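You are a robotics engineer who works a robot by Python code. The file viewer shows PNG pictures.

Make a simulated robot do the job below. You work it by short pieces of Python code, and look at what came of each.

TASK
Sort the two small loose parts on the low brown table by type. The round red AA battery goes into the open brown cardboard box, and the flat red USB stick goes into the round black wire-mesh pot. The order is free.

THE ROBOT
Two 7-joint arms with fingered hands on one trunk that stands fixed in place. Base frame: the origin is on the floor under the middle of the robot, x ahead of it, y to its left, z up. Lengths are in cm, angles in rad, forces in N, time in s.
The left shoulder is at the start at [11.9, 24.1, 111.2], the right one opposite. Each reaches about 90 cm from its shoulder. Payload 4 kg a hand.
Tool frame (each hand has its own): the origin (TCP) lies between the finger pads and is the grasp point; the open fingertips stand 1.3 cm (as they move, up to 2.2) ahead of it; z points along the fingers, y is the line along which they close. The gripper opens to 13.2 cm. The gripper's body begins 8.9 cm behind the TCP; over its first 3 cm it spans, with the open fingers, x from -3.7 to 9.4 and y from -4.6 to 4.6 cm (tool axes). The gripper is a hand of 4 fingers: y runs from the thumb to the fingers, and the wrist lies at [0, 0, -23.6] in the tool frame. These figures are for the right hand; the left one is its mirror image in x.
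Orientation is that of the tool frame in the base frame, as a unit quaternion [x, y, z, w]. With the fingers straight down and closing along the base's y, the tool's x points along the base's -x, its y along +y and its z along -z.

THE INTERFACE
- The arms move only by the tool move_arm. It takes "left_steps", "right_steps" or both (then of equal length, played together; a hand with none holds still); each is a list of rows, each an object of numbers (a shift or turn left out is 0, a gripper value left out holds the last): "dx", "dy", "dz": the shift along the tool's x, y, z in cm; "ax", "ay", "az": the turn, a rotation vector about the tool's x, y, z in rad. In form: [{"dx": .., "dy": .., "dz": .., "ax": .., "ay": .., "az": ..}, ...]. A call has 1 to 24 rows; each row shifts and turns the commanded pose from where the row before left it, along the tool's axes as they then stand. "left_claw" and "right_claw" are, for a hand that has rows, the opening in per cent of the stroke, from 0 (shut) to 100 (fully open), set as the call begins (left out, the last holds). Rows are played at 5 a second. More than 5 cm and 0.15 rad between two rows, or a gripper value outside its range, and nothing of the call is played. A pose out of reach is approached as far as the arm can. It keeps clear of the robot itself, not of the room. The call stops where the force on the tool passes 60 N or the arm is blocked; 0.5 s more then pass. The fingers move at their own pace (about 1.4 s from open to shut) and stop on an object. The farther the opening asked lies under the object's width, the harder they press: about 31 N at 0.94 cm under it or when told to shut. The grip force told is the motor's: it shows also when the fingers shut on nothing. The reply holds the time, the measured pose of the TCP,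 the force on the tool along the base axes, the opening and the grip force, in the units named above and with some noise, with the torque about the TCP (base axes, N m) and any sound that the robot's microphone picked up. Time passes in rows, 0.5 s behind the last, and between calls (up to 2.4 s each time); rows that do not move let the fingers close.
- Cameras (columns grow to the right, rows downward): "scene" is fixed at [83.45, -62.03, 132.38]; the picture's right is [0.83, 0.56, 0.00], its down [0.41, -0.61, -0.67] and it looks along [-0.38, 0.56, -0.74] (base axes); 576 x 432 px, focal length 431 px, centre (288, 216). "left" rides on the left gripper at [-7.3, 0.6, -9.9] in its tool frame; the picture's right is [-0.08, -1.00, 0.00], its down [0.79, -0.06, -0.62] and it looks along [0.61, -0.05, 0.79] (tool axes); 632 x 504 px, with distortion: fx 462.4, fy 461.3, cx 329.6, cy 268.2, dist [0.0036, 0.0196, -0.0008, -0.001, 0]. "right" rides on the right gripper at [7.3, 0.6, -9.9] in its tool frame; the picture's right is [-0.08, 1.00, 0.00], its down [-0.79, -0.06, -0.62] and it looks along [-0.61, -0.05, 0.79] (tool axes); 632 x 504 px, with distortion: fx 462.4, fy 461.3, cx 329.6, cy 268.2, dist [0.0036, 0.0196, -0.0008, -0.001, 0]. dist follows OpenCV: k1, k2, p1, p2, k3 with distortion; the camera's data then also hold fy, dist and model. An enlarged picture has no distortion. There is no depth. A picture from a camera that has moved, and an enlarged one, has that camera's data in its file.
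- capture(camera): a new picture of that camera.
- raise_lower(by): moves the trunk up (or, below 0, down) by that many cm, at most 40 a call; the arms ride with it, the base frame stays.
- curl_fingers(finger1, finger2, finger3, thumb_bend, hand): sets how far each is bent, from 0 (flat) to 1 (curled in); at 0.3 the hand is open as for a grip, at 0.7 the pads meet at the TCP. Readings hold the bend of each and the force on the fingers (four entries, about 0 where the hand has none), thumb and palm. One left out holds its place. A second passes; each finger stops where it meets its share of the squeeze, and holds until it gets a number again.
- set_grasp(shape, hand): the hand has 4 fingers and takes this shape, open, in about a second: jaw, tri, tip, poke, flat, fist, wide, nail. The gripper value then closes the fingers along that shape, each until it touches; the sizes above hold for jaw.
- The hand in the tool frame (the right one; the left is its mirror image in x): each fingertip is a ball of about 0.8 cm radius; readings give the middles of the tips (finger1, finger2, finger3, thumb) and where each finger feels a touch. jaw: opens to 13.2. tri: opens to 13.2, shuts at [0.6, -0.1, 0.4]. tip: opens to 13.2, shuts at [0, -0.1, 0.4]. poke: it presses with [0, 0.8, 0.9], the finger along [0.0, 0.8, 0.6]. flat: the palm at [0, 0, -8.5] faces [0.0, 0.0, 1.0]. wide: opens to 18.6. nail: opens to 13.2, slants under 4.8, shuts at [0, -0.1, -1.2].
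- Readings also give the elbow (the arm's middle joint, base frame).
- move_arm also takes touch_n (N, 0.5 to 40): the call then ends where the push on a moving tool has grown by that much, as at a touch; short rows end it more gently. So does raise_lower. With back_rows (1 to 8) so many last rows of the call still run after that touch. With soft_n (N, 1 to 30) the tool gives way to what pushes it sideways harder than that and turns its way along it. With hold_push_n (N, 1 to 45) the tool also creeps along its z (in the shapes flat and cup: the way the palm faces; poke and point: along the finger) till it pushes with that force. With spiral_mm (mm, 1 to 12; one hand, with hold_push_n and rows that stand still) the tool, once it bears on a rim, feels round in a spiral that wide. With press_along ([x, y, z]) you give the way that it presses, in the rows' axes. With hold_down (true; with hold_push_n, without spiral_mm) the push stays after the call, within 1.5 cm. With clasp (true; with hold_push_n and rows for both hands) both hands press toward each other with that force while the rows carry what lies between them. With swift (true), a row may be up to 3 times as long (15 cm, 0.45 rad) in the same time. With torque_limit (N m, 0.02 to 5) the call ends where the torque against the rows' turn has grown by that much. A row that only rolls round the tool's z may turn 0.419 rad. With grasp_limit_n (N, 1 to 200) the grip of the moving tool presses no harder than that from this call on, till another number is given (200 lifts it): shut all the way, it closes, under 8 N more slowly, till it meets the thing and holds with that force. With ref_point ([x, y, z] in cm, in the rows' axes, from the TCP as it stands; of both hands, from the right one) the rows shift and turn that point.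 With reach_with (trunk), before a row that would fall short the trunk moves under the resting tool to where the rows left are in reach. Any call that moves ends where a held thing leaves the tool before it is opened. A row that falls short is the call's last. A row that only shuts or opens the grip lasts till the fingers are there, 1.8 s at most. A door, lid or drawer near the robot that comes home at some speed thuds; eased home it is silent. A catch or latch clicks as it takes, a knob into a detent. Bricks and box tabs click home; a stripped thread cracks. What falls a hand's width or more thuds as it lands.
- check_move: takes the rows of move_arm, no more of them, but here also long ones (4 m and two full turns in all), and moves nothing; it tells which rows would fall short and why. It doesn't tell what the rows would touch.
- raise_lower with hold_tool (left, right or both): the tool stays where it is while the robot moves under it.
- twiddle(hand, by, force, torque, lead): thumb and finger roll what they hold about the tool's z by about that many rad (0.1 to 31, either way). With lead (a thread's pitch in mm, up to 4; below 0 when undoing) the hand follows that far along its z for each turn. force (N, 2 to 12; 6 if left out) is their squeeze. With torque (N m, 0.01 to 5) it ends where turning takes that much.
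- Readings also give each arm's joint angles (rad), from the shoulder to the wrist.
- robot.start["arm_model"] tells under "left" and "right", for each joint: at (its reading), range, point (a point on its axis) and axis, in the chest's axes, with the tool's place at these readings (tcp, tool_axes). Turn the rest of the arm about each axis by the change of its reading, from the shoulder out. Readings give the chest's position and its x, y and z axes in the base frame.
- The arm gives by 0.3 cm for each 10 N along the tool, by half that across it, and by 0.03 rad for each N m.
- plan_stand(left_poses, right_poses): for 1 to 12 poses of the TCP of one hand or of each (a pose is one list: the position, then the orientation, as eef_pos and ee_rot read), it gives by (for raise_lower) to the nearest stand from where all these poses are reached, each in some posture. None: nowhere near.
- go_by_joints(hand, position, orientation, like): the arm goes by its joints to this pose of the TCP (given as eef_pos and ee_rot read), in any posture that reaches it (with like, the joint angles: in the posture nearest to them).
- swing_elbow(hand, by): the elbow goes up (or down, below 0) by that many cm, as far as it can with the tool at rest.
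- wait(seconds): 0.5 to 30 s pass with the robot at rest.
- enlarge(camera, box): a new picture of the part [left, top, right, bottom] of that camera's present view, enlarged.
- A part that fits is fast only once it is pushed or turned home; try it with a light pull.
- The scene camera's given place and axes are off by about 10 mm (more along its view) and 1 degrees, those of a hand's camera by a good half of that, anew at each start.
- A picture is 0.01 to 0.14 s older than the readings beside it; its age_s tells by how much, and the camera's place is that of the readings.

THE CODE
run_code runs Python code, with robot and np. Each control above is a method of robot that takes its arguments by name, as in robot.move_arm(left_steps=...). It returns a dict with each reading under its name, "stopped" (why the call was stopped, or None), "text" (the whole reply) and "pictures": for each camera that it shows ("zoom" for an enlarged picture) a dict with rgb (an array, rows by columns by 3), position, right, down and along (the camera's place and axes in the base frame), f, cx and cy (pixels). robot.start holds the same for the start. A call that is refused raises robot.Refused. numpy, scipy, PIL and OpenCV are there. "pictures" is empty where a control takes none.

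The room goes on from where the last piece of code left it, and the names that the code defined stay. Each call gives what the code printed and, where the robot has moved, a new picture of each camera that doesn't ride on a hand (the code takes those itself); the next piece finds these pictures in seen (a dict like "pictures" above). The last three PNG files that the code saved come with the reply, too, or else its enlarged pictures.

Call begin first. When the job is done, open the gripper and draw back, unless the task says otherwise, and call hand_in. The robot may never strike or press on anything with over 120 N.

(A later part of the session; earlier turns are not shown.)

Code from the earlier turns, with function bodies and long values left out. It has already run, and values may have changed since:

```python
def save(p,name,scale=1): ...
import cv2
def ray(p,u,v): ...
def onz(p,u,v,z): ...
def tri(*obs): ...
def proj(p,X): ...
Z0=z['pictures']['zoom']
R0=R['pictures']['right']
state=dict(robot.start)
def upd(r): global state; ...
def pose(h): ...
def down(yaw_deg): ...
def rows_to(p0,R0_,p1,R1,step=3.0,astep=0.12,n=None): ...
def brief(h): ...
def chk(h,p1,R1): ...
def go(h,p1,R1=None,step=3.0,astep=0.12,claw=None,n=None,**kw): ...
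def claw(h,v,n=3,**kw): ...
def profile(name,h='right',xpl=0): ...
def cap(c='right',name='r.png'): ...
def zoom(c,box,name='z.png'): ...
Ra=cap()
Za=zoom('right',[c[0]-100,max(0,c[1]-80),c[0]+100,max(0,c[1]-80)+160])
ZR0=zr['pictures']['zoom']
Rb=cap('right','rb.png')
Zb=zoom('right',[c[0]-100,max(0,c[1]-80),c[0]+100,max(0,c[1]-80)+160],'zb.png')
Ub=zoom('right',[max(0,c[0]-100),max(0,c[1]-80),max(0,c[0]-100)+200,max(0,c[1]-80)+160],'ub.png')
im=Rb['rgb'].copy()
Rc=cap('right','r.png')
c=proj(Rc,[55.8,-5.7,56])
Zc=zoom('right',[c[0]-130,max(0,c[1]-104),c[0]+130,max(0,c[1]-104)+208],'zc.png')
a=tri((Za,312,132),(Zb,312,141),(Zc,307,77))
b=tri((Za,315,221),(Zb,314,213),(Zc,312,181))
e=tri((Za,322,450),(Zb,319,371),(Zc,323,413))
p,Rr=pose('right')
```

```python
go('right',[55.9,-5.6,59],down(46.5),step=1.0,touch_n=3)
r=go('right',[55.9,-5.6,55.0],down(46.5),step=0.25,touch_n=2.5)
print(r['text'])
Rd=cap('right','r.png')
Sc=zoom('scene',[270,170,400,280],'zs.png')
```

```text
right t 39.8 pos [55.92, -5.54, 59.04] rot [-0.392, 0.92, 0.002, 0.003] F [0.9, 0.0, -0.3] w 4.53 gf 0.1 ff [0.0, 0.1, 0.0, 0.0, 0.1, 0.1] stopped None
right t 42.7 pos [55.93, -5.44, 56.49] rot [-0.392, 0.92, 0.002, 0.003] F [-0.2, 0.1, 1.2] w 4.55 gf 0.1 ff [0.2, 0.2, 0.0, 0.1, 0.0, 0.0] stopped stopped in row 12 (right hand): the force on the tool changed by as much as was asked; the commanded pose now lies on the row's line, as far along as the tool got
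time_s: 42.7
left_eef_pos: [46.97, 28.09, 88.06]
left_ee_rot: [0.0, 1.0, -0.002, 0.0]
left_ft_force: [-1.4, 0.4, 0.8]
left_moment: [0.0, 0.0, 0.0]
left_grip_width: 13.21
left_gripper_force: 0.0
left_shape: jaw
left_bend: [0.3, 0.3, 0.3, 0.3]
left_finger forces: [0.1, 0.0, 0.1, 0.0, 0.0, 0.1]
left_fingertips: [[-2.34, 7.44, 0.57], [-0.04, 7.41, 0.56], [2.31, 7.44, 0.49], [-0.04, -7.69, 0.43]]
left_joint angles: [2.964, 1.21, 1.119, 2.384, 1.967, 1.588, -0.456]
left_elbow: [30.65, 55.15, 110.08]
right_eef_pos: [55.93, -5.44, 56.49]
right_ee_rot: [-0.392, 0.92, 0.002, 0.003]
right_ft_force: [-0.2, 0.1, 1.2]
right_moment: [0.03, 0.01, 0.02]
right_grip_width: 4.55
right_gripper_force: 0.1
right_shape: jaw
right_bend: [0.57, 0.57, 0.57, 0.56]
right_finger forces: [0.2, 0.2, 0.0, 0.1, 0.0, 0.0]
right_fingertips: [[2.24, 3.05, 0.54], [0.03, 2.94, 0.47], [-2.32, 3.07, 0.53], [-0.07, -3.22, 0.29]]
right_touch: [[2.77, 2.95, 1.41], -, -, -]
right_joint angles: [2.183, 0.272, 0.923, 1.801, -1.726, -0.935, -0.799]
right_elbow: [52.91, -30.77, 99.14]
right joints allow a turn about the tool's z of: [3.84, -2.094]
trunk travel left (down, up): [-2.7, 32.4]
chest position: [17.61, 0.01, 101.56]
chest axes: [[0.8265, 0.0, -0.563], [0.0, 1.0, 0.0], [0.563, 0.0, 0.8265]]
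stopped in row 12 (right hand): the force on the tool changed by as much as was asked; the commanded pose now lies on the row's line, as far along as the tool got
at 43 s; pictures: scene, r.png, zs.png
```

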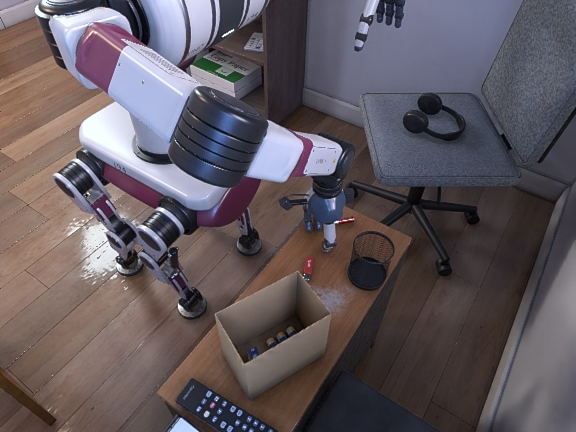

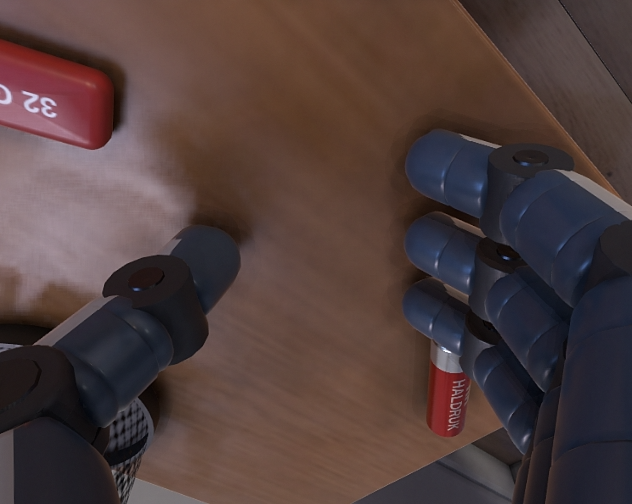

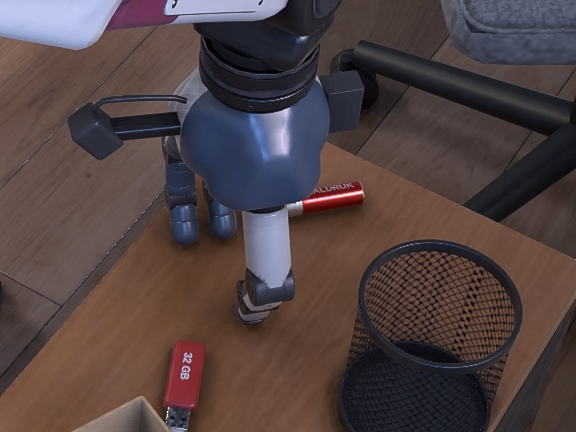

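```python
S1=zoom('scene',[270,170,400,280],'zs0.png')
p,Rr=pose('right')
go('right',[p[0],p[1],65],Rr,step=1.5)
Re=cap('right','r.png')
S2=zoom('scene',[270,170,400,280],'zs.png')
```

```text
right t 44.4 pos [56.19, -5.54, 64.87] rot [-0.391, 0.92, 0.002, 0.0] F [0.4, -0.6, 0.5] w 4.56 gf 0.0 ff [0.0, 0.0, 0.0, 0.1, 0.0, 0.0] stopped None
at 44 s; pictures: scene, zs0.png, r.png, zs.png
```

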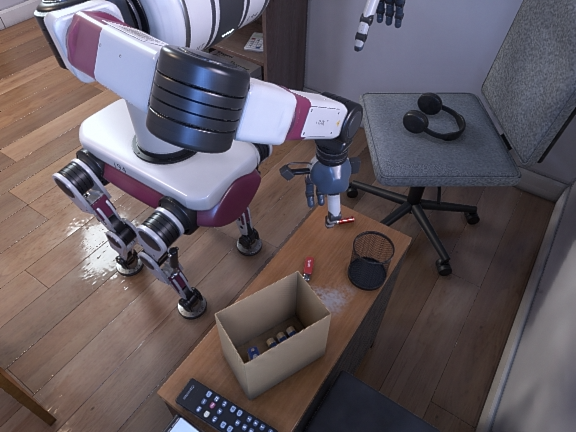

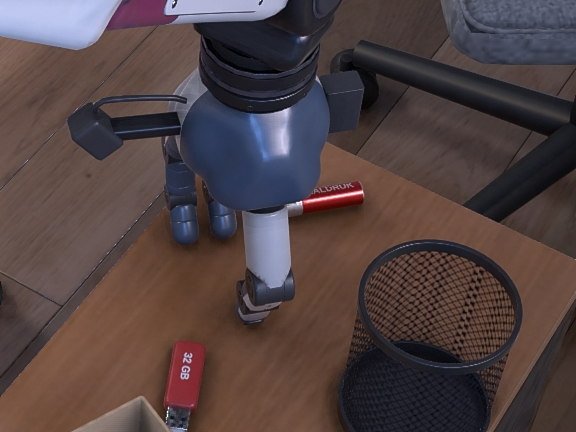

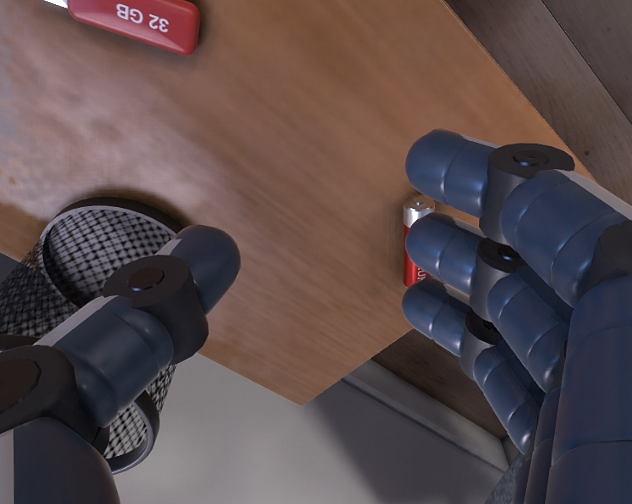

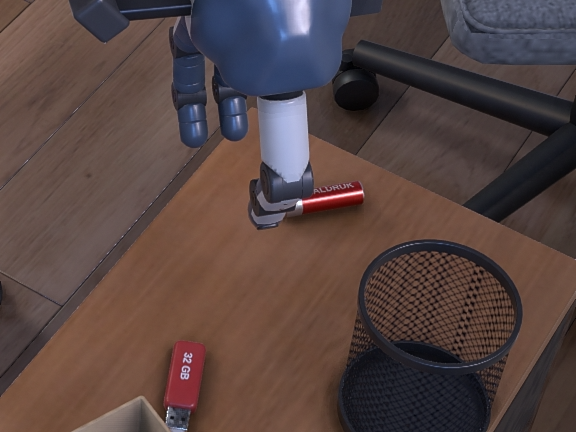

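```python
ZT=55.15
A=onz(Re,418,204,ZT+.7);E=onz(Rd,446,436,ZT+1.3);print(A,E)
C=(A+E)/2;print(C,np.degrees(np.arctan2(*(E-A)[1::-1])))
go('right',[C[0],C[1],64],down(46.5),step=2)
Rf=cap('right','r.png')
c=proj(Rf,C);print(c)
Zf=zoom('right',[c[0]-130,max(0,c[1]-104),c[0]+130,max(0,c[1]-104)+208],'zc.png')
```

```text
[55.95  0.08 55.85] [59.39  3.69 56.45]
[57.67  1.89 56.15] 46.329115844962814
right t 45.8 pos [57.45, 1.89, 64.03] rot [-0.396, 0.918, 0.002, -0.002] F [-0.3, -0.1, -0.3] w 4.56 gf 0.0 ff [0.0, 0.1, 0.1, 0.1, 0.0, 0.0] stopped None
[321.01 143.04]
at 46 s; pictures: scene, r.png, zc.png
```

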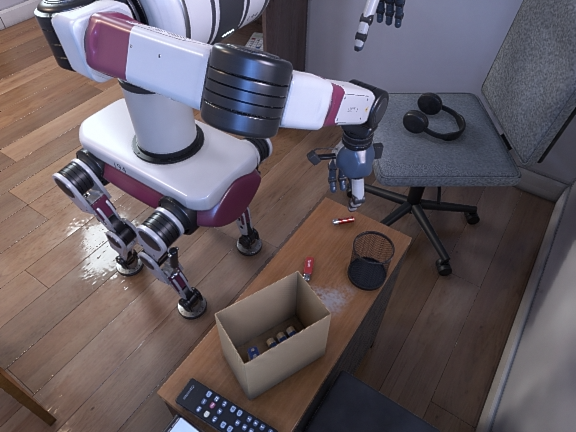

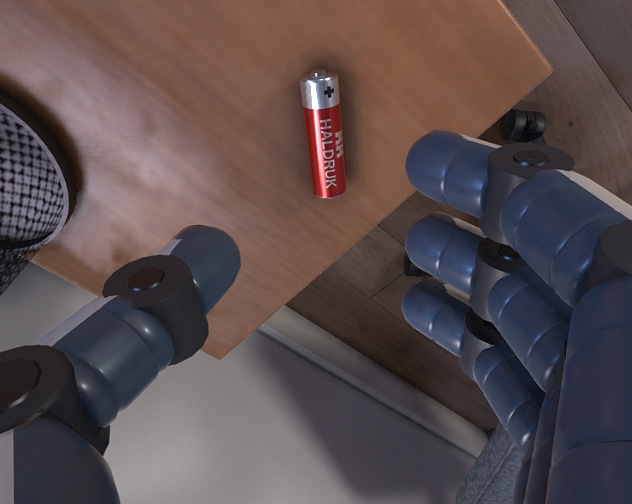

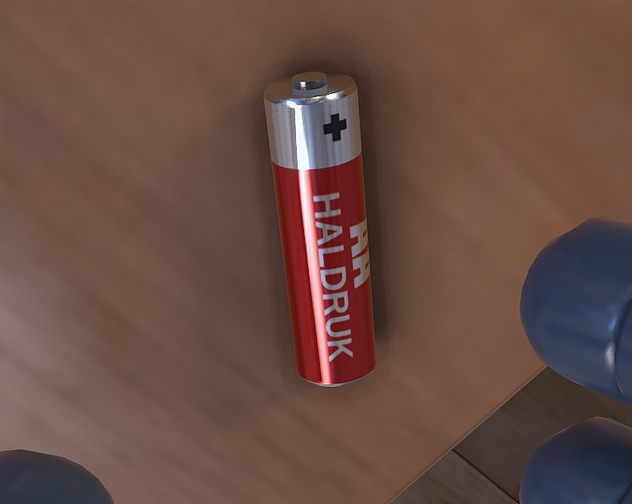

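```python
A=onz(Zf,309,79,ZT+.7);E=onz(Zf,337,385,ZT+1.3);C=(A+E)/2;yaw=np.degrees(np.arctan2(*(E-A)[1::-1]));print(A,E,C,yaw)
go('right',[C[0],C[1],59],down(yaw),step=1.2,touch_n=3)
Rg=cap('right','r0.png')
go('right',[C[0],C[1],56.65],down(yaw),step=0.4,touch_n=2.5)
Rh=cap('right','r.png')
print(state['right_fingertips'],state.get('right_touch'))
```

```text
[55.78  0.06 55.85] [59.16  3.71 56.45] [57.47  1.89 56.15] 47.24018988945468
right t 48.2 pos [57.5, 1.8, 58.95] rot [-0.4, 0.917, -0.002, -0.001] F [0.8, -0.2, 0.4] w 4.56 gf 0.1 ff [0.0, 0.0, 0.0, 0.0, 0.1, 0.0] stopped None
right t 49.9 pos [57.65, 1.98, 56.72] rot [-0.402, 0.916, -0.002, 0.002] F [0.0, 0.4, 0.3] w 4.56 gf 0.1 ff [0.0, 0.1, 0.1, 0.0, 0.0, 0.0] stopped None
[[2.24, 3.05, 0.54], [0.05, 3.16, 0.55], [-2.32, 3.07, 0.53], [-0.07, -3.22, 0.29]] [[2.77, 2.95, 1.41], None, None, None]
at 50 s; pictures: scene, r0.png, r.png
```

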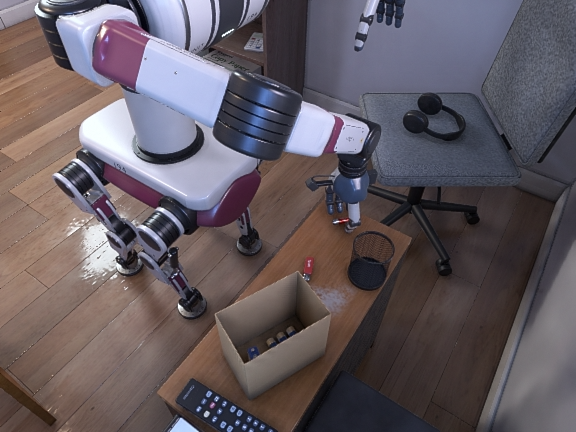

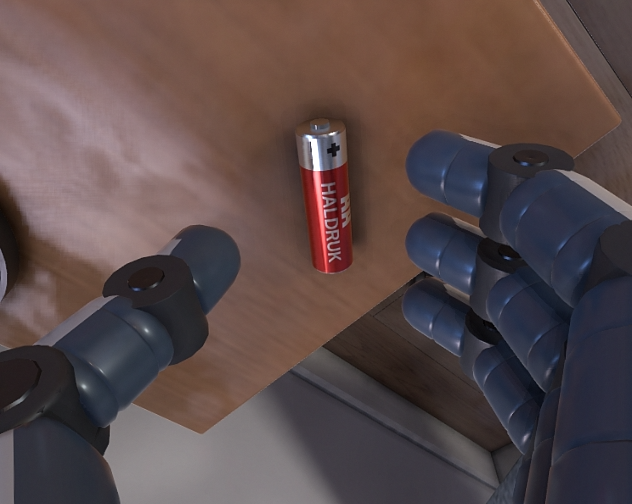

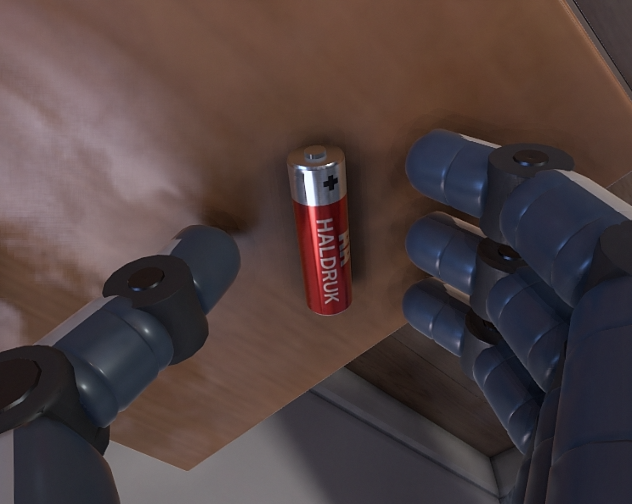

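```python
r=upd(robot.move_arm(right_steps=[{'dz':0.08},{'dz':0.08}],touch_n=2));brief('right')
r=claw('right',0,n=5,grasp_limit_n=7);print(state['right_fingertips'],r.get('right_touch'))
Rh=cap('right','r0.png')
```

```text
right t 50.5 pos [57.55, 1.91, 56.69] rot [-0.402, 0.916, -0.002, 0.002] F [0.6, 0.6, 0.0] w 4.56 gf 0.0 ff [0.0, 0.0, 0.0, 0.1, 0.0, 0.1] stopped None
right t 53.3 pos [57.55, 1.91, 56.67] rot [-0.402, 0.916, -0.002, 0.002] F [0.1, 0.2, 0.8] w 1.07 gf 6.7 ff [1.5, 1.9, 1.4, 0.0, 4.6, 0.0] stopped None
[[2.29, 1.11, 0.51], [0.02, 1.15, 0.43], [-2.32, 1.07, 0.53], [-0.04, -1.48, 0.29]] [[2.35, 0.51, 0.55], [-0.01, 0.53, 0.7], [-2.29, 0.43, 0.69], [0.05, -0.83, 0.71]]
at 53 s; pictures: scene, r0.png
```

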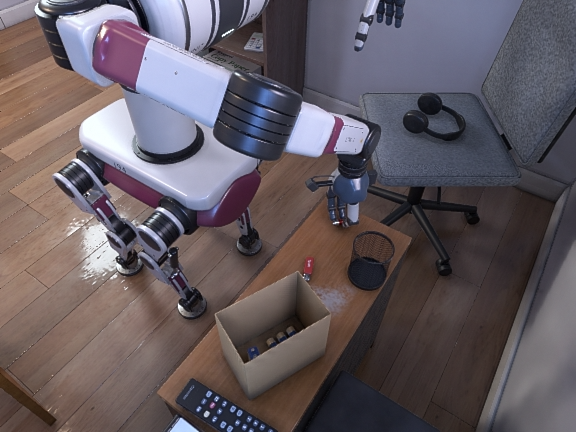

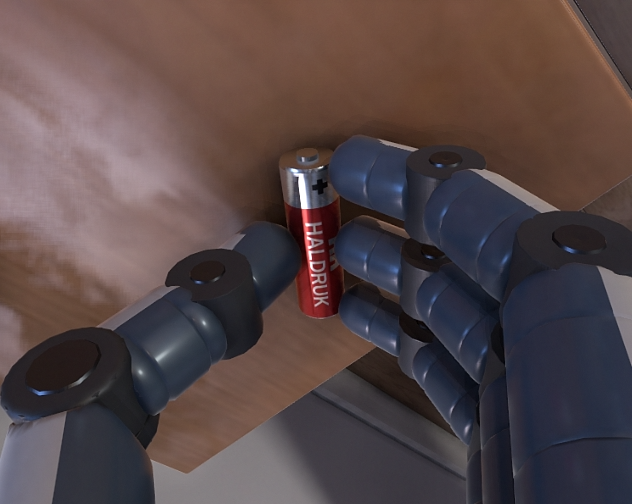

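```python
r=upd(robot.move_arm(right_steps=[{'dz':-0.4}]*5));brief('right');print(state['right_fingertips'],r.get('right_touch'))
r=upd(robot.wait(seconds=1.0));brief('right');print(state['right_fingertips'],r.get('right_touch'))
Rh=cap('right','r0.png')
```

```text
right t 54.5 pos [57.52, 1.9, 57.7] rot [-0.402, 0.916, -0.003, 0.002] F [-0.2, -0.1, 0.5] w 0.02 gf 1.8 ff [0.0, 0.0, 0.1, 0.0, 0.0, 0.0] stopped stopped in row 4 (right hand): the held thing left the tool; the commanded pose is now the measured one
[[2.36, 0.58, 0.57], [-0.03, 0.58, 0.58], [-2.28, 0.49, 0.49], [0.01, -0.95, 0.41]] None
right t 55.5 pos [57.52, 1.91, 57.72] rot [-0.402, 0.916, -0.003, 0.002] F [0.5, -0.1, 0.4] w 0.02 gf 5.0 ff [0.2, 0.0, 0.3, 0.1, 0.0, 0.0] stopped None
[[2.25, 0.09, 0.35], [0.01, 0.76, 0.6], [-2.34, 0.1, 0.37], [0.01, -0.6, 0.33]] [None, None, [-1.89, -0.06, 1.35], None]
at 56 s; pictures: scene, r0.png
```

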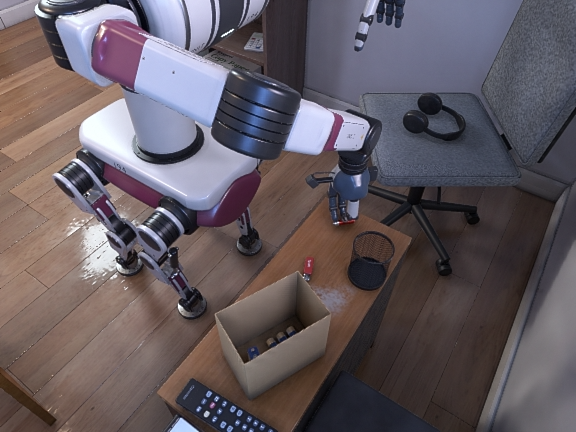

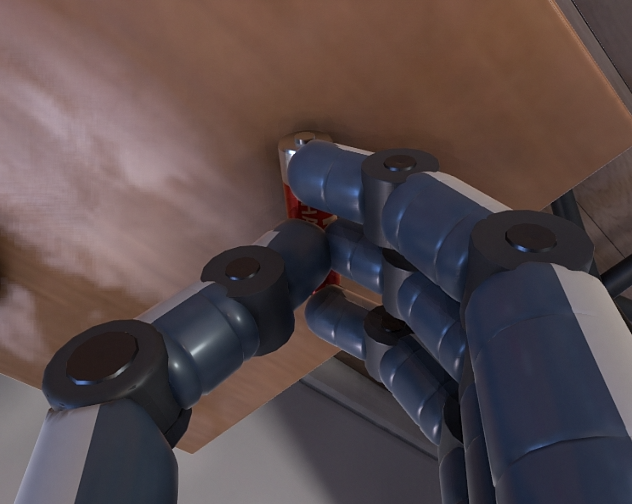

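```python
r=upd(robot.move_arm(right_steps=[{'dz':-0.8}]*8));brief('right')
r=upd(robot.set_grasp(shape='nail',hand='right'))
claw('right',20);print(state['right_fingertips'])
Ri=cap('right','r.png')
c=proj(Ri,C);print(c)
Zi=zoom('right',[c[0]-130,max(0,c[1]-104),c[0]+130,max(0,c[1]-104)+208],'zc.png')
```

```text
right t 57.6 pos [57.55, 1.95, 64.18] rot [-0.402, 0.916, -0.003, 0.003] F [-0.2, -0.2, -0.8] w 0.02 gf 6.9 ff [0.0, 0.0, 0.1, 0.0, 0.0, 0.0] stopped None
right t 61.4 pos [57.55, 1.94, 64.15] rot [-0.402, 0.916, -0.001, 0.001] F [0.2, -0.3, 0.7] w 2.59 gf 0.1 ff [0.0, 0.0, 0.1, 0.0, 0.1, 0.1] stopped None
[[2.25, 10.14, -1.12], [-0.01, 2.16, -1.07], [-2.3, 10.05, -1.06], [-0.03, -2.3, -1.29]]
[330.18 141.18]
at 61 s; pictures: scene, r.png, zc.png
```

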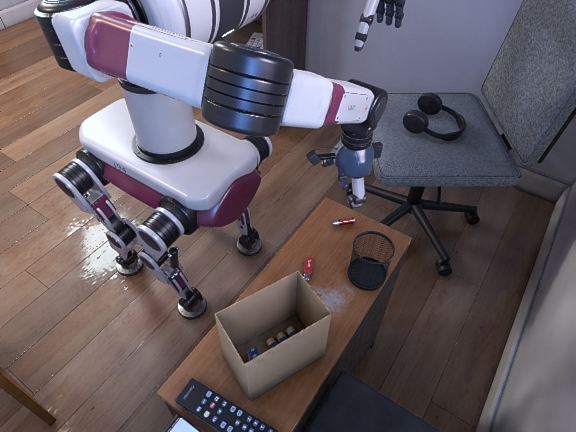

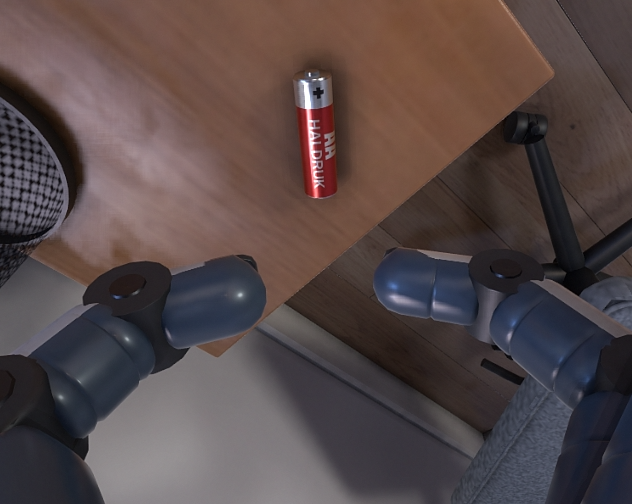

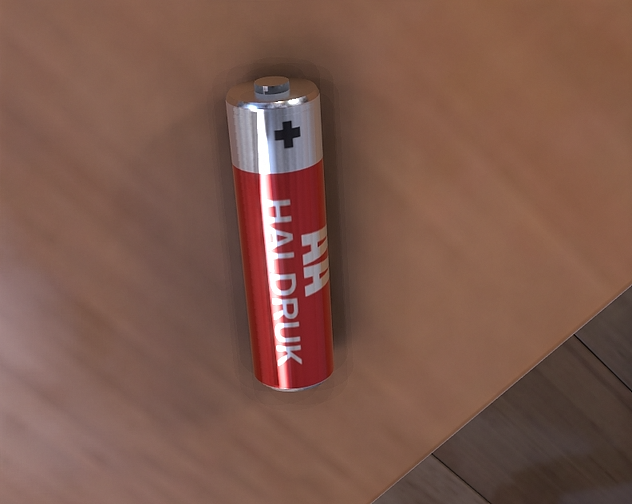

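```python
A=onz(Zi,271,83,ZT+.7);E=onz(Zi,293,390,ZT+1.3);C=(A+E)/2;yaw=np.degrees(np.arctan2(*(E-A)[1::-1]));print(A,E,C,yaw)
print('table corner',onz(Ri,553,73,ZT),onz(Ri,218,356,ZT))
T=C+0.05*(E-A)/5
go('right',[T[0],T[1],57.5],down(yaw),step=1.2,touch_n=3)
Rg=cap('right','r0.png')
go('right',[T[0],T[1],55.3],down(yaw),step=0.4,touch_n=2.5)
Rh=cap('right','r.png')
print(state['right_fingertips'])
```

```text
[56.06 -0.38 55.85] [59.52  3.24 56.45] [57.79  1.43 56.15] 46.28055616284861
table corner [49.94  6.56 55.15] [72.39  6.5  55.15]
right t 64.5 pos [57.88, 1.28, 57.37] rot [-0.394, 0.919, -0.002, 0.002] F [-0.7, 0.1, 0.4] w 2.64 gf 0.1 ff [0.0, 0.0, 0.0, 0.0, 0.0, 0.1] stopped None
right t 66.2 pos [57.66, 1.58, 55.3] rot [-0.395, 0.919, 0.003, 0.001] F [0.0, 0.2, 0.0] w 2.64 gf 0.1 ff [0.0, 0.0, 0.0, 0.0, 0.0, 0.1] stopped None
[[2.28, 10.22, -1.07], [-0.01, 2.16, -1.07], [-2.3, 10.05, -1.06], [-0.03, -2.3, -1.29]]
at 66 s; pictures: scene, r0.png, r.png
```

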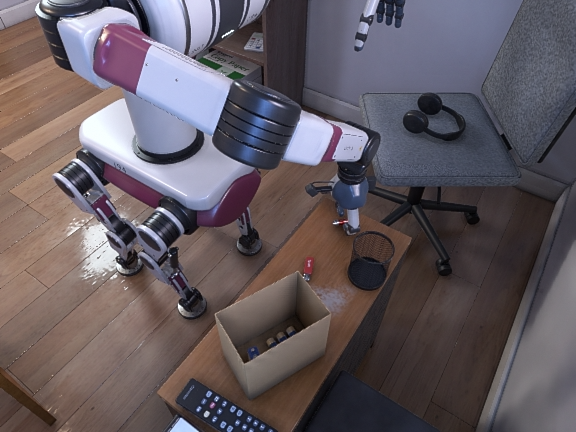

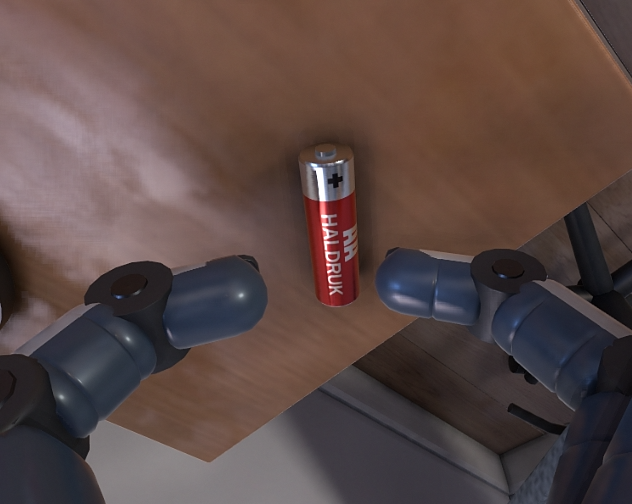

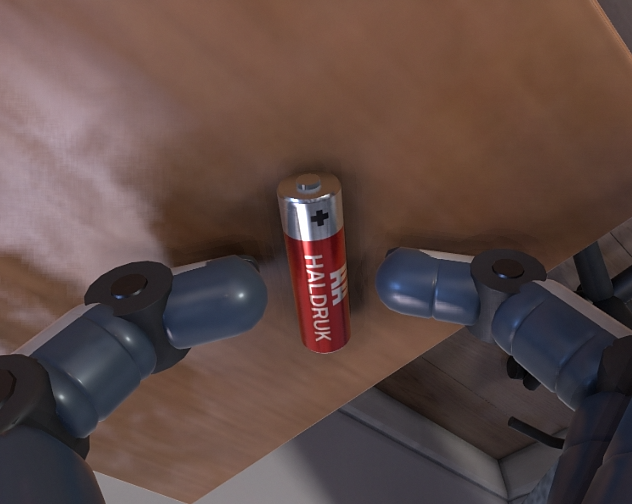

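```python
r=upd(robot.move_arm(right_steps=[{'dz':0}]*6,hold_push_n=3));brief('right');print(state['right_fingertips'],r.get('right_touch'))
r=upd(robot.move_arm(right_steps=[{'dz':0}]*6,hold_push_n=3,right_claw=0,grasp_limit_n=5));brief('right');print(state['right_fingertips'],r.get('right_touch'))
Rh=cap('right','r.png')
```

```text
right t 67.8 pos [57.68, 1.75, 54.79] rot [-0.395, 0.919, 0.002, 0.0] F [-0.2, -0.8, -0.9] w 2.64 gf 0.0 ff [0.0, 0.1, 0.0, 0.0, 0.0, 0.0] stopped None
[[2.28, 10.22, -1.07], [-0.01, 2.16, -1.07], [-2.3, 10.05, -1.06], [-0.03, -2.3, -1.29]] None
right t 70.5 pos [57.53, 1.77, 54.78] rot [-0.396, 0.918, 0.004, 0.0] F [-1.5, 0.2, 3.0] w 0.93 gf 4.9 ff [2.7, 4.6, 0.0, 0.0, 5.5, 0.1] stopped None
[[2.28, 9.38, -0.51], [0.04, 1.07, -1.09], [-2.27, 9.0, -0.26], [0.0, -1.58, -1.26]] [[1.88, 9.04, -0.24], [0.04, 0.52, -1.01], None, [-0.02, -1.02, -1.09]]
at 71 s; pictures: scene, r.png
```

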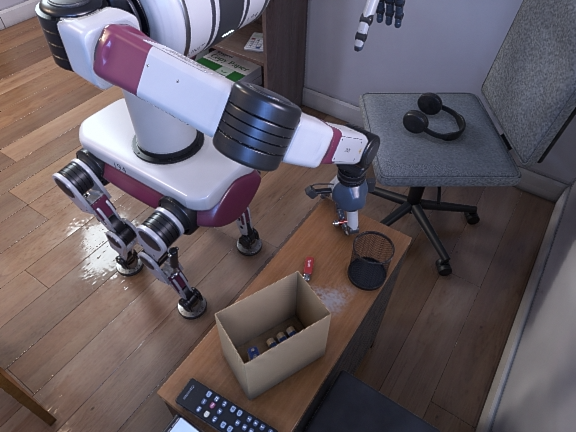

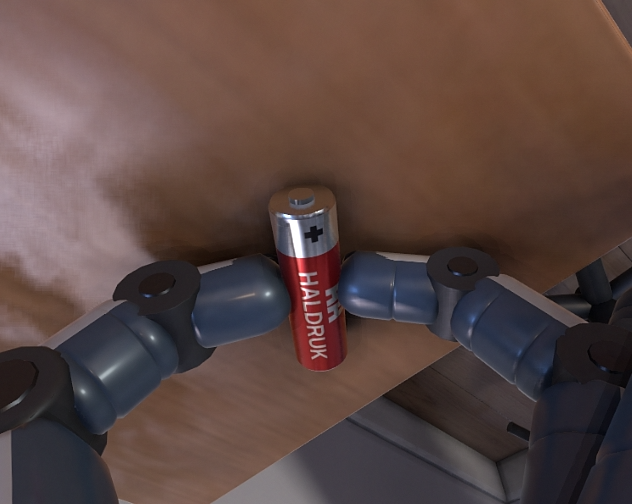

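```python
r=upd(robot.move_arm(right_steps=[{'dz':-0.8}]*3));brief('right');print(state['right_fingertips'],r.get('right_touch'))
r=upd(robot.wait(seconds=1.5));brief('right');print(state['right_fingertips'],r.get('right_touch'),state['right_bend'])
Rh=cap('right','r0.png')
```

```text
right t 71.5 pos [57.65, 1.7, 56.94] rot [-0.395, 0.919, 0.002, 0.001] F [-0.1, -0.5, -1.6] w 0.89 gf 4.7 ff [0.0, 4.0, 0.0, 0.0, 4.1, 0.1] stopped None
[[2.32, 8.74, -0.03], [0.04, 1.07, -1.09], [-2.29, 8.84, -0.03], [0.0, -1.58, -1.26]] [None, [0.02, 0.47, -1.03], None, [-0.01, -0.91, -1.05]]
right t 73.0 pos [57.65, 1.7, 56.96] rot [-0.395, 0.919, 0.002, 0.001] F [0.1, -0.3, -0.2] w 0.89 gf 4.9 ff [0.1, 4.1, 0.0, 0.1, 4.1, 0.0] stopped None
[[2.32, 8.74, -0.03], [0.04, 1.07, -1.09], [-2.39, 8.72, 0.01], [0.0, -1.58, -1.26]] [None, [-0.04, 0.52, -0.97], None, [0.05, -0.83, -1.13]] [0.17, 0.73, 0.15, 0.55]
at 73 s; pictures: scene, r0.png
```

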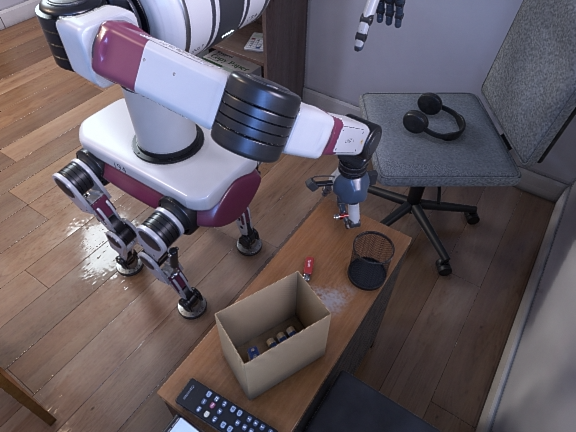

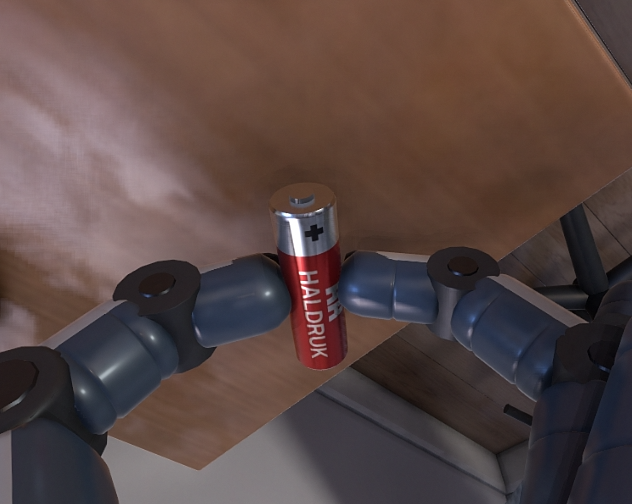

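```python
p,Rr=pose('right')
go('right',[56.3,-2.5,57.1],Rr,step=0.8)
r=upd(robot.curl_fingers(finger1=0.3,finger3=0.3,hand='right'));brief('right');print(state['right_fingertips'],r.get('right_touch'),state['right_bend'])
Rh=cap('right','r0.png')
```

```text
right t 74.6 pos [56.27, -2.51, 57.19] rot [-0.395, 0.919, 0.002, 0.002] F [0.1, -0.2, 0.4] w 0.89 gf 4.9 ff [0.1, 4.1, 0.1, 0.0, 4.1, 0.1] stopped None
right t 75.5 pos [56.26, -2.5, 57.18] rot [-0.395, 0.919, 0.002, 0.001] F [-0.3, 0.6, -0.9] w 8.63 gf 4.4 ff [0.0, 4.1, 0.1, 0.1, 4.1, 0.1] stopped None
[[2.24, 8.11, 0.27], [0.04, 1.07, -1.09], [-2.28, 8.78, -0.11], [0.0, -1.58, -1.26]] [None, [-0.02, 0.45, -0.98], None, [0.01, -0.96, -1.06]] [0.23, 0.73, 0.15, 0.55]
at 76 s; pictures: scene, r0.png
```

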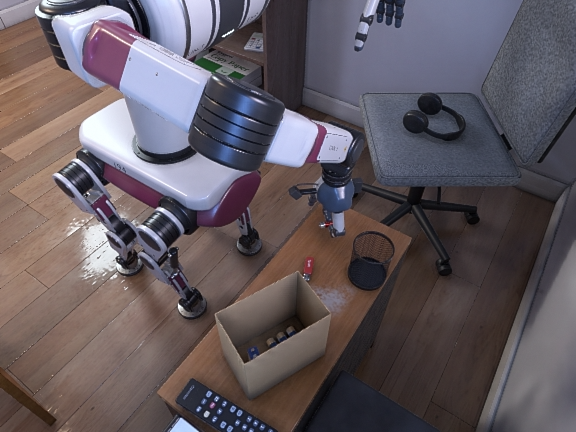

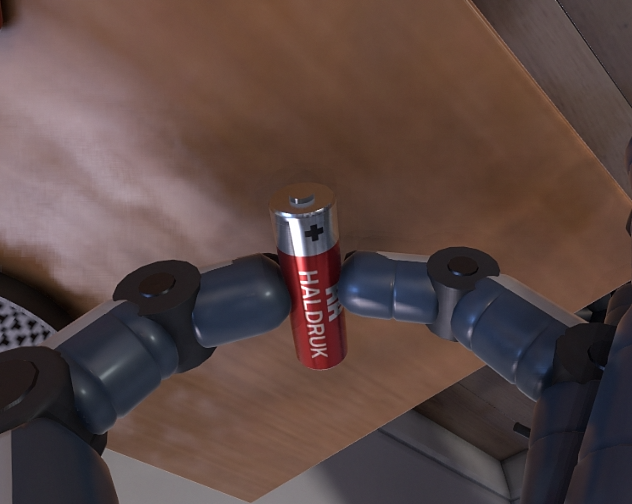

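```python
r=upd(robot.wait(seconds=1.0));brief('right');print(state['right_fingertips'],r.get('right_touch'),state['right_bend'])
r=upd(robot.curl_fingers(finger1=0.52,finger3=0.52,hand='right'));brief('right');print(state['right_fingertips'],r.get('right_touch'),state['right_bend'])
r=upd(robot.wait(seconds=1.0));brief('right');print(state['right_fingertips'],r.get('right_touch'),state['right_bend'])
Rh=cap('right','r0.png')
```

```text
right t 76.5 pos [56.26, -2.49, 57.18] rot [-0.395, 0.919, 0.002, 0.001] F [0.8, -0.5, 0.0] w 8.5 gf 4.1 ff [0.0, 4.0, 0.0, 0.0, 4.1, 0.1] stopped None
[[2.3, 7.96, 0.29], [0.04, 1.07, -1.09], [-2.28, 8.78, -0.11], [0.0, -1.58, -1.26]] [None, [0.08, 0.47, -0.98], None, [0.06, -0.92, -1.05]] [0.24, 0.73, 0.16, 0.55]
right t 77.6 pos [56.27, -2.5, 57.18] rot [-0.395, 0.919, 0.002, 0.001] F [-0.1, -0.7, 1.0] w 7.8 gf 3.6 ff [0.0, 4.1, 0.0, 0.1, 4.1, 0.0] stopped None
[[2.32, 7.16, 0.7], [0.04, 1.07, -1.09], [-2.28, 7.76, 0.41], [0.0, -1.58, -1.26]] [None, [-0.03, 0.55, -0.99], None, [-0.06, -0.91, -1.12]] [0.31, 0.73, 0.26, 0.55]
right t 78.6 pos [56.27, -2.5, 57.18] rot [-0.395, 0.919, 0.002, 0.001] F [0.2, -0.5, -0.4] w 7.75 gf 4.0 ff [0.0, 4.1, 0.1, 0.0, 4.0, 0.1] stopped None
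[[2.23, 7.08, 0.79], [0.04, 1.07, -1.09], [-2.28, 7.68, 0.45], [0.0, -1.58, -1.26]] [None, [0.01, 0.52, -1.01], None, [-0.04, -0.93, -1.11]] [0.31, 0.73, 0.28, 0.55]
at 79 s; pictures: scene, r0.png
```

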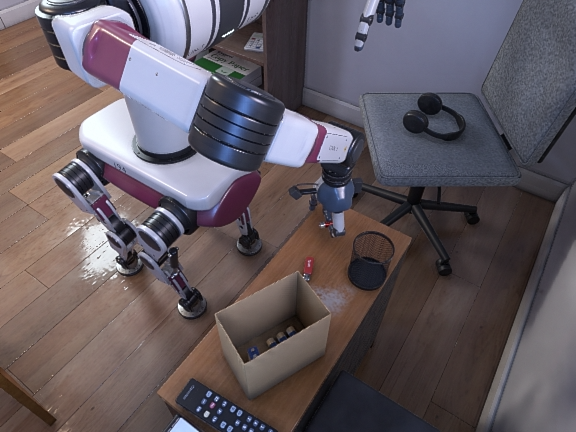

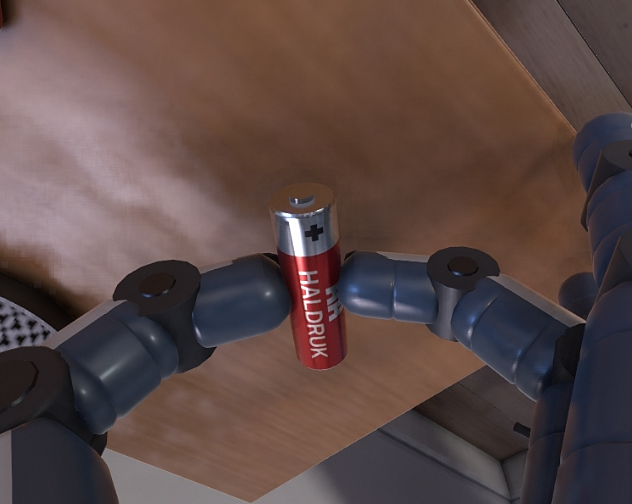

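```python
r=upd(robot.move_arm(right_steps=[{'dz':-0.7}]));brief('right');print(state['right_bend'])
for i in range(6):
    if min(state['right_bend'][0],state['right_bend'][2])>=0.5: break
    r=upd(robot.curl_fingers(finger1=0.55,finger3=0.55,hand='right'));print(state['right_fingertips'],state['right_finger forces'],state['right_bend'],r['stopped'])
    if state['right_finger forces'][1]<2.5: break
Rh=cap('right','r0.png')
```

```text
right t 79.2 pos [56.15, -2.44, 57.83] rot [-0.394, 0.919, 0.003, 0.001] F [-0.1, -0.2, -0.7] w 7.75 gf 4.5 ff [0.0, 4.2, 0.1, 0.0, 4.1, 0.0] stopped None
[0.31, 0.73, 0.28, 0.55]
[[2.31, 7.04, 0.92], [0.04, 1.07, -1.09], [-2.28, 7.01, 0.81], [0.0, -1.58, -1.26]] [0.1, 4.1, 0.0, 0.1, 4.0, 0.1] [0.32, 0.73, 0.32, 0.55] None
[[2.36, 7.19, 0.81], [0.04, 1.07, -1.09], [-2.31, 6.18, 1.02], [0.0, -1.58, -1.26]] [0.0, 4.1, 0.0, 0.0, 4.1, 0.0] [0.31, 0.73, 0.37, 0.55] None
[[2.28, 6.83, 0.87], [0.04, 1.07, -1.09], [-2.33, 5.69, 1.01], [-0.09, -1.68, -1.27]] [0.0, 4.0, 0.1, 0.0, 3.9, 0.0] [0.32, 0.73, 0.4, 0.52] None
[[2.32, 6.53, 0.84], [0.04, 1.07, -1.09], [-2.31, 5.44, 1.03], [-0.09, -1.68, -1.27]] [0.0, 4.0, 0.1, 0.0, 3.9, 0.1] [0.34, 0.73, 0.42, 0.52] None
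[[2.36, 6.25, 1.0], [0.04, 1.07, -1.09], [-2.3, 4.81, 0.98], [-0.09, -1.68, -1.27]] [0.0, 4.0, 0.1, 0.1, 3.9, 0.0] [0.36, 0.73, 0.45, 0.52] None
[[2.33, 5.78, 1.04], [0.04, 1.07, -1.09], [-2.29, 4.58, 1.02], [-0.09, -1.68, -1.27]] [0.0, 3.9, 0.0, 0.0, 3.8, 0.0] [0.39, 0.73, 0.46, 0.52] None
at 85 s; pictures: scene, r0.png
```

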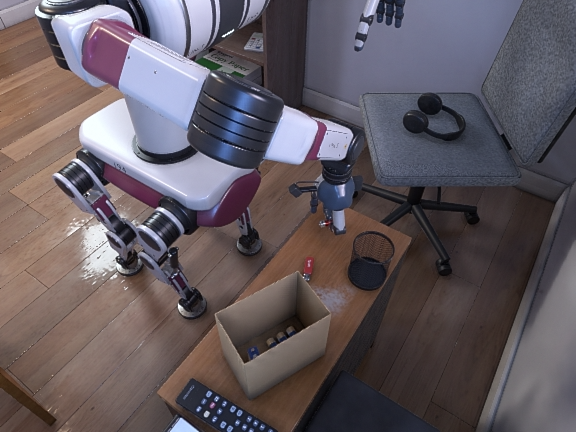

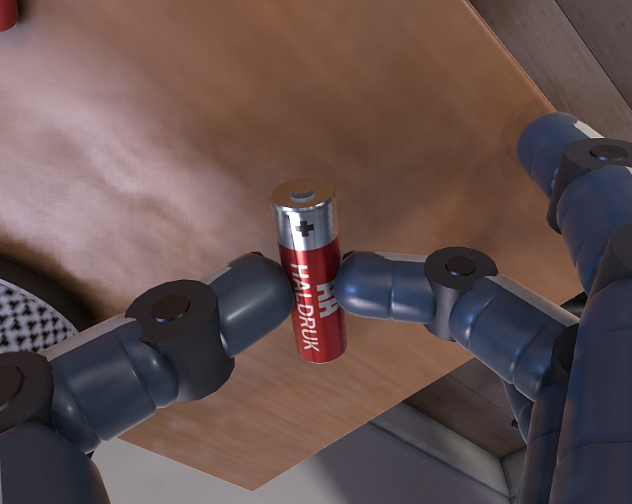

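```python
r=upd(robot.wait(seconds=1.0));brief('right');print(state['right_fingertips'],r.get('right_touch'),state['right_bend'])
def ok(r,f=2.5):
    print('   touch',r.get('right_touch'),state['right_bend'])
    return (not r['stopped']) and state['right_finger forces'][1]>f
p,Rr=pose('right')
r=go('right',[56.3,-4,62],Rr,step=0.8)
if ok(r): r=go('right',[56.5,-8,75],down(35),step=1.2,astep=0.05)
ok(r)
Rh=cap('right','r0.png')
chk('right',[62,-33.5,75],down(-24))
```

```text
right t 85.8 pos [56.17, -2.44, 57.82] rot [-0.395, 0.919, 0.003, 0.0] F [0.1, -0.2, 0.6] w 6.53 gf 4.0 ff [0.0, 3.9, 0.0, 0.0, 3.9, 0.0] stopped None
[[2.33, 5.78, 1.04], [0.04, 1.07, -1.09], [-2.29, 4.58, 1.02], [-0.09, -1.68, -1.27]] [None, [0.03, 0.53, -0.99], None, [-0.05, -0.84, -1.08]] [0.39, 0.73, 0.46, 0.52]
right t 87.3 pos [56.27, -3.94, 62.16] rot [-0.395, 0.919, 0.003, 0.002] F [0.0, -0.2, 0.3] w 6.53 gf 3.6 ff [0.0, 3.9, 0.0, 0.1, 4.0, 0.1] stopped None
   touch [None, [0.01, 0.54, -1.04], None, [0.06, -0.92, -0.95]] [0.39, 0.73, 0.46, 0.52]
right t 90.1 pos [56.78, -8.11, 75.07] rot [-0.301, 0.954, 0.0, -0.006] F [-0.3, 0.1, -0.4] w 6.53 gf 3.8 ff [0.0, 3.9, 0.1, 0.0, 3.8, 0.0] stopped None
   touch [None, [-0.05, 0.44, -1.05], None, [-0.01, -0.92, -1.01]] [0.39, 0.73, 0.46, 0.52]
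every row is in reach
right fingertips at the last pose, as now bent (base frame): [[62.1, -27.2, 73.9], [62.2, -32.4, 76.1], [65.8, -30.2, 74.0], [61.1, -34.9, 76.1]]
at 90 s; pictures: scene, r0.png
```

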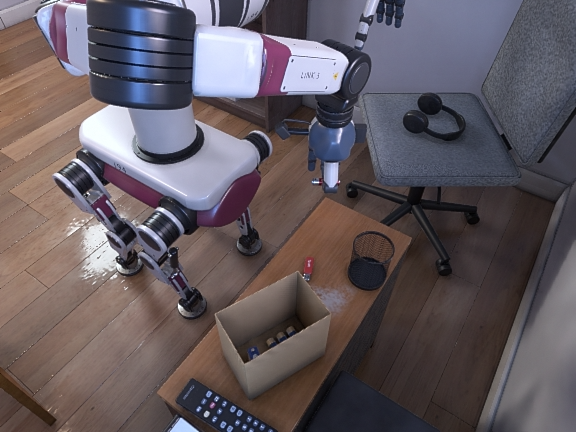

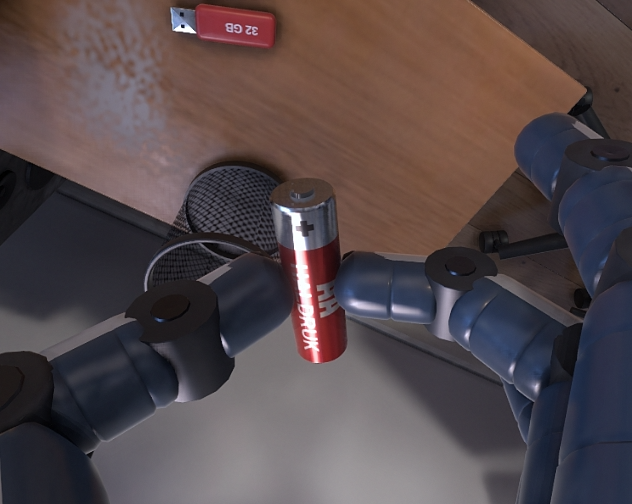

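```python
r=go('right',[57,-28,76],down(-10),step=1.3,astep=0.05)
B1=cap('right','b1.png')
if ok(r):
    r=go('right',[58,-31.5,76],down(-24),step=1.3,astep=0.05)
    B2=cap('right','b2.png')
if ok(r):
    r=go('right',[62.3,-33.3,75],down(-24),step=1.3,astep=0.05)
    B3=cap('right','b3.png')
ok(r)
```

```text
right t 93.7 pos [56.78, -27.94, 75.84] rot [0.09, 0.996, -0.002, 0.004] F [0.3, 0.0, 0.3] w 6.53 gf 4.0 ff [0.1, 3.9, 0.1, 0.0, 3.8, 0.1] stopped None
   touch [None, [0.03, 0.49, -1.01], None, [-0.01, -0.93, -0.94]] [0.39, 0.73, 0.46, 0.52]
right t 95.1 pos [58.02, -31.52, 76.17] rot [0.207, 0.978, 0.003, -0.001] F [-0.1, 0.5, -0.3] w 6.53 gf 4.0 ff [0.0, 3.9, 0.1, 0.1, 3.8, 0.0] stopped None
   touch [None, [-0.12, 0.55, -1.01], None, [0.01, -0.91, -1.01]] [0.39, 0.73, 0.46, 0.52]
right t 96.4 pos [62.28, -33.36, 75.05] rot [0.206, 0.979, -0.002, 0.002] F [0.1, 0.8, 0.0] w 6.53 gf 4.0 ff [0.0, 3.8, 0.1, 0.0, 3.8, 0.0] stopped None
   touch [None, [-0.03, 0.49, -0.99], None, [0.03, -0.92, -1.04]] [0.39, 0.73, 0.46, 0.52]
at 96 s; pictures: scene, b1.png, b2.png, b3.png
```

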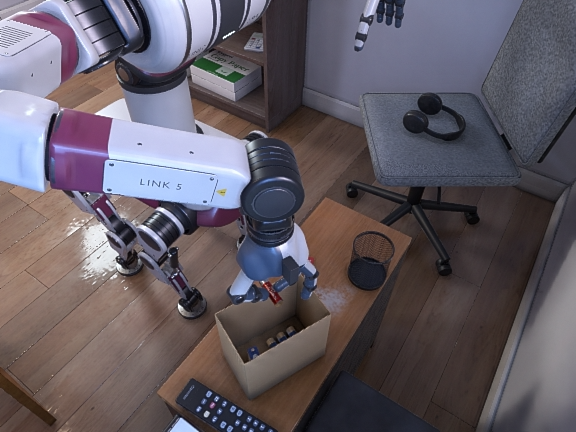

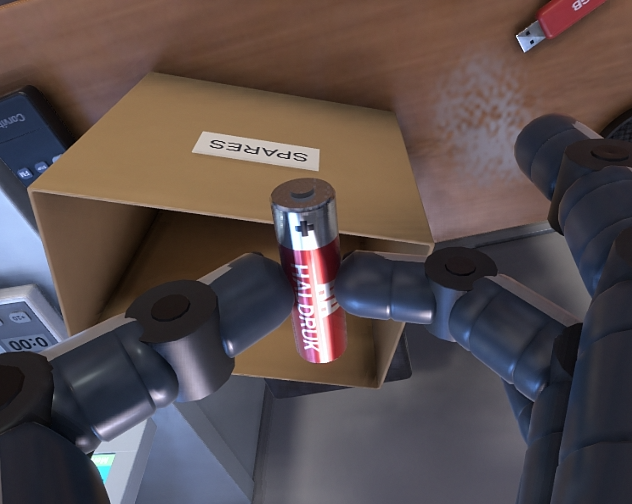

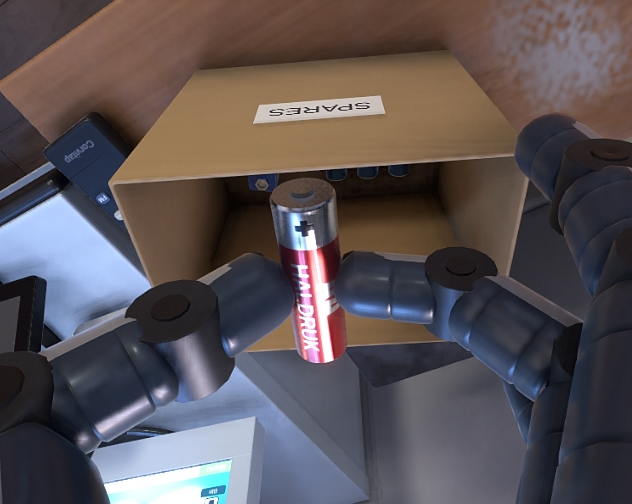

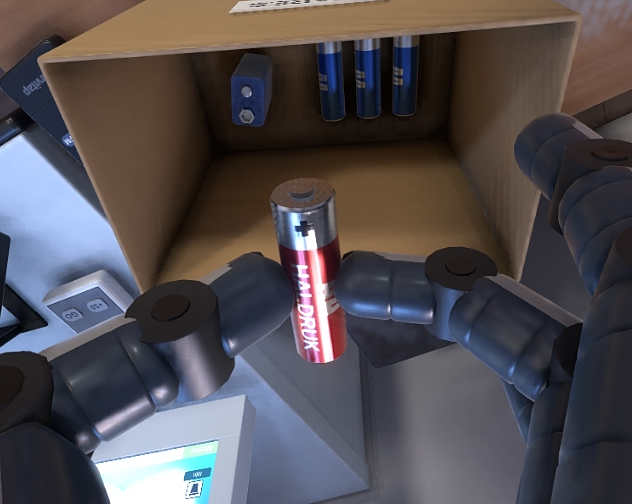

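```python
c1=tri((B1,28,188),(B2,108,182),(B3,38,58),(R0,210,190));print('near right',c1)
c2=tri((B1,434,244),(B3,582,15),(R0,408,249));print('near left',c2)
c3=tri((B1,381,391),(R0,362,331));print('far left',c3)
zr_=(c1[0][2]+c2[0][2])/2
c4=onz(R0,188,287,zr_);print('far right',c4, onz(R0,362,331,zr_),onz(B1,381,391,zr_))
print('base',onz(B2,198,69,ZT),onz(B2,450,50,ZT),onz(B1,152,72,ZT),onz(B1,394,111,ZT))
print('inner floor far',onz(B3,216,156,ZT+.2),onz(B3,447,140,ZT+.2))
print('9V terminal',tri((B2,262,184),(B3,246,117)))
print('AA ends',[onz(B3,u,v,ZT+1.6) for u,v in [(334,120),(369,118),(404,116)]])
Zb3=zoom('right',[190,10,470,234],'zb.png')
Sb=zoom('scene',[195,225,365,405],'zs.png')
```

```text
near right (array([ 54.83, -39.09,  70.18]), [0.07, 0.06, 0.04, 0.02])
near left (array([ 61.12, -24.8 ,  70.3 ]), [0.05, 0.03, 0.08])
far left (array([ 70.05, -28.71,  70.28]), [0.1, 0.1])
far right [ 63.59 -43.08  70.24] [ 69.99 -28.79  70.24] [ 70.21 -28.65  70.24]
base [ 54.78 -39.02  55.15] [ 61.25 -24.64  55.15] [ 54.93 -39.02  55.15] [ 61.18 -24.77  55.15]
inner floor far [ 63.85 -42.97  55.35] [ 70.16 -28.74  55.35]
9V terminal (array([ 61.41, -37.93,  60.39]), [0.02, 0.02])
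AA ends [array([ 64.96, -34.49,  56.75]), array([ 65.86, -32.54,  56.75]), array([ 66.76, -30.59,  56.75])]
at 96 s; pictures: zb.png, zs.png
```

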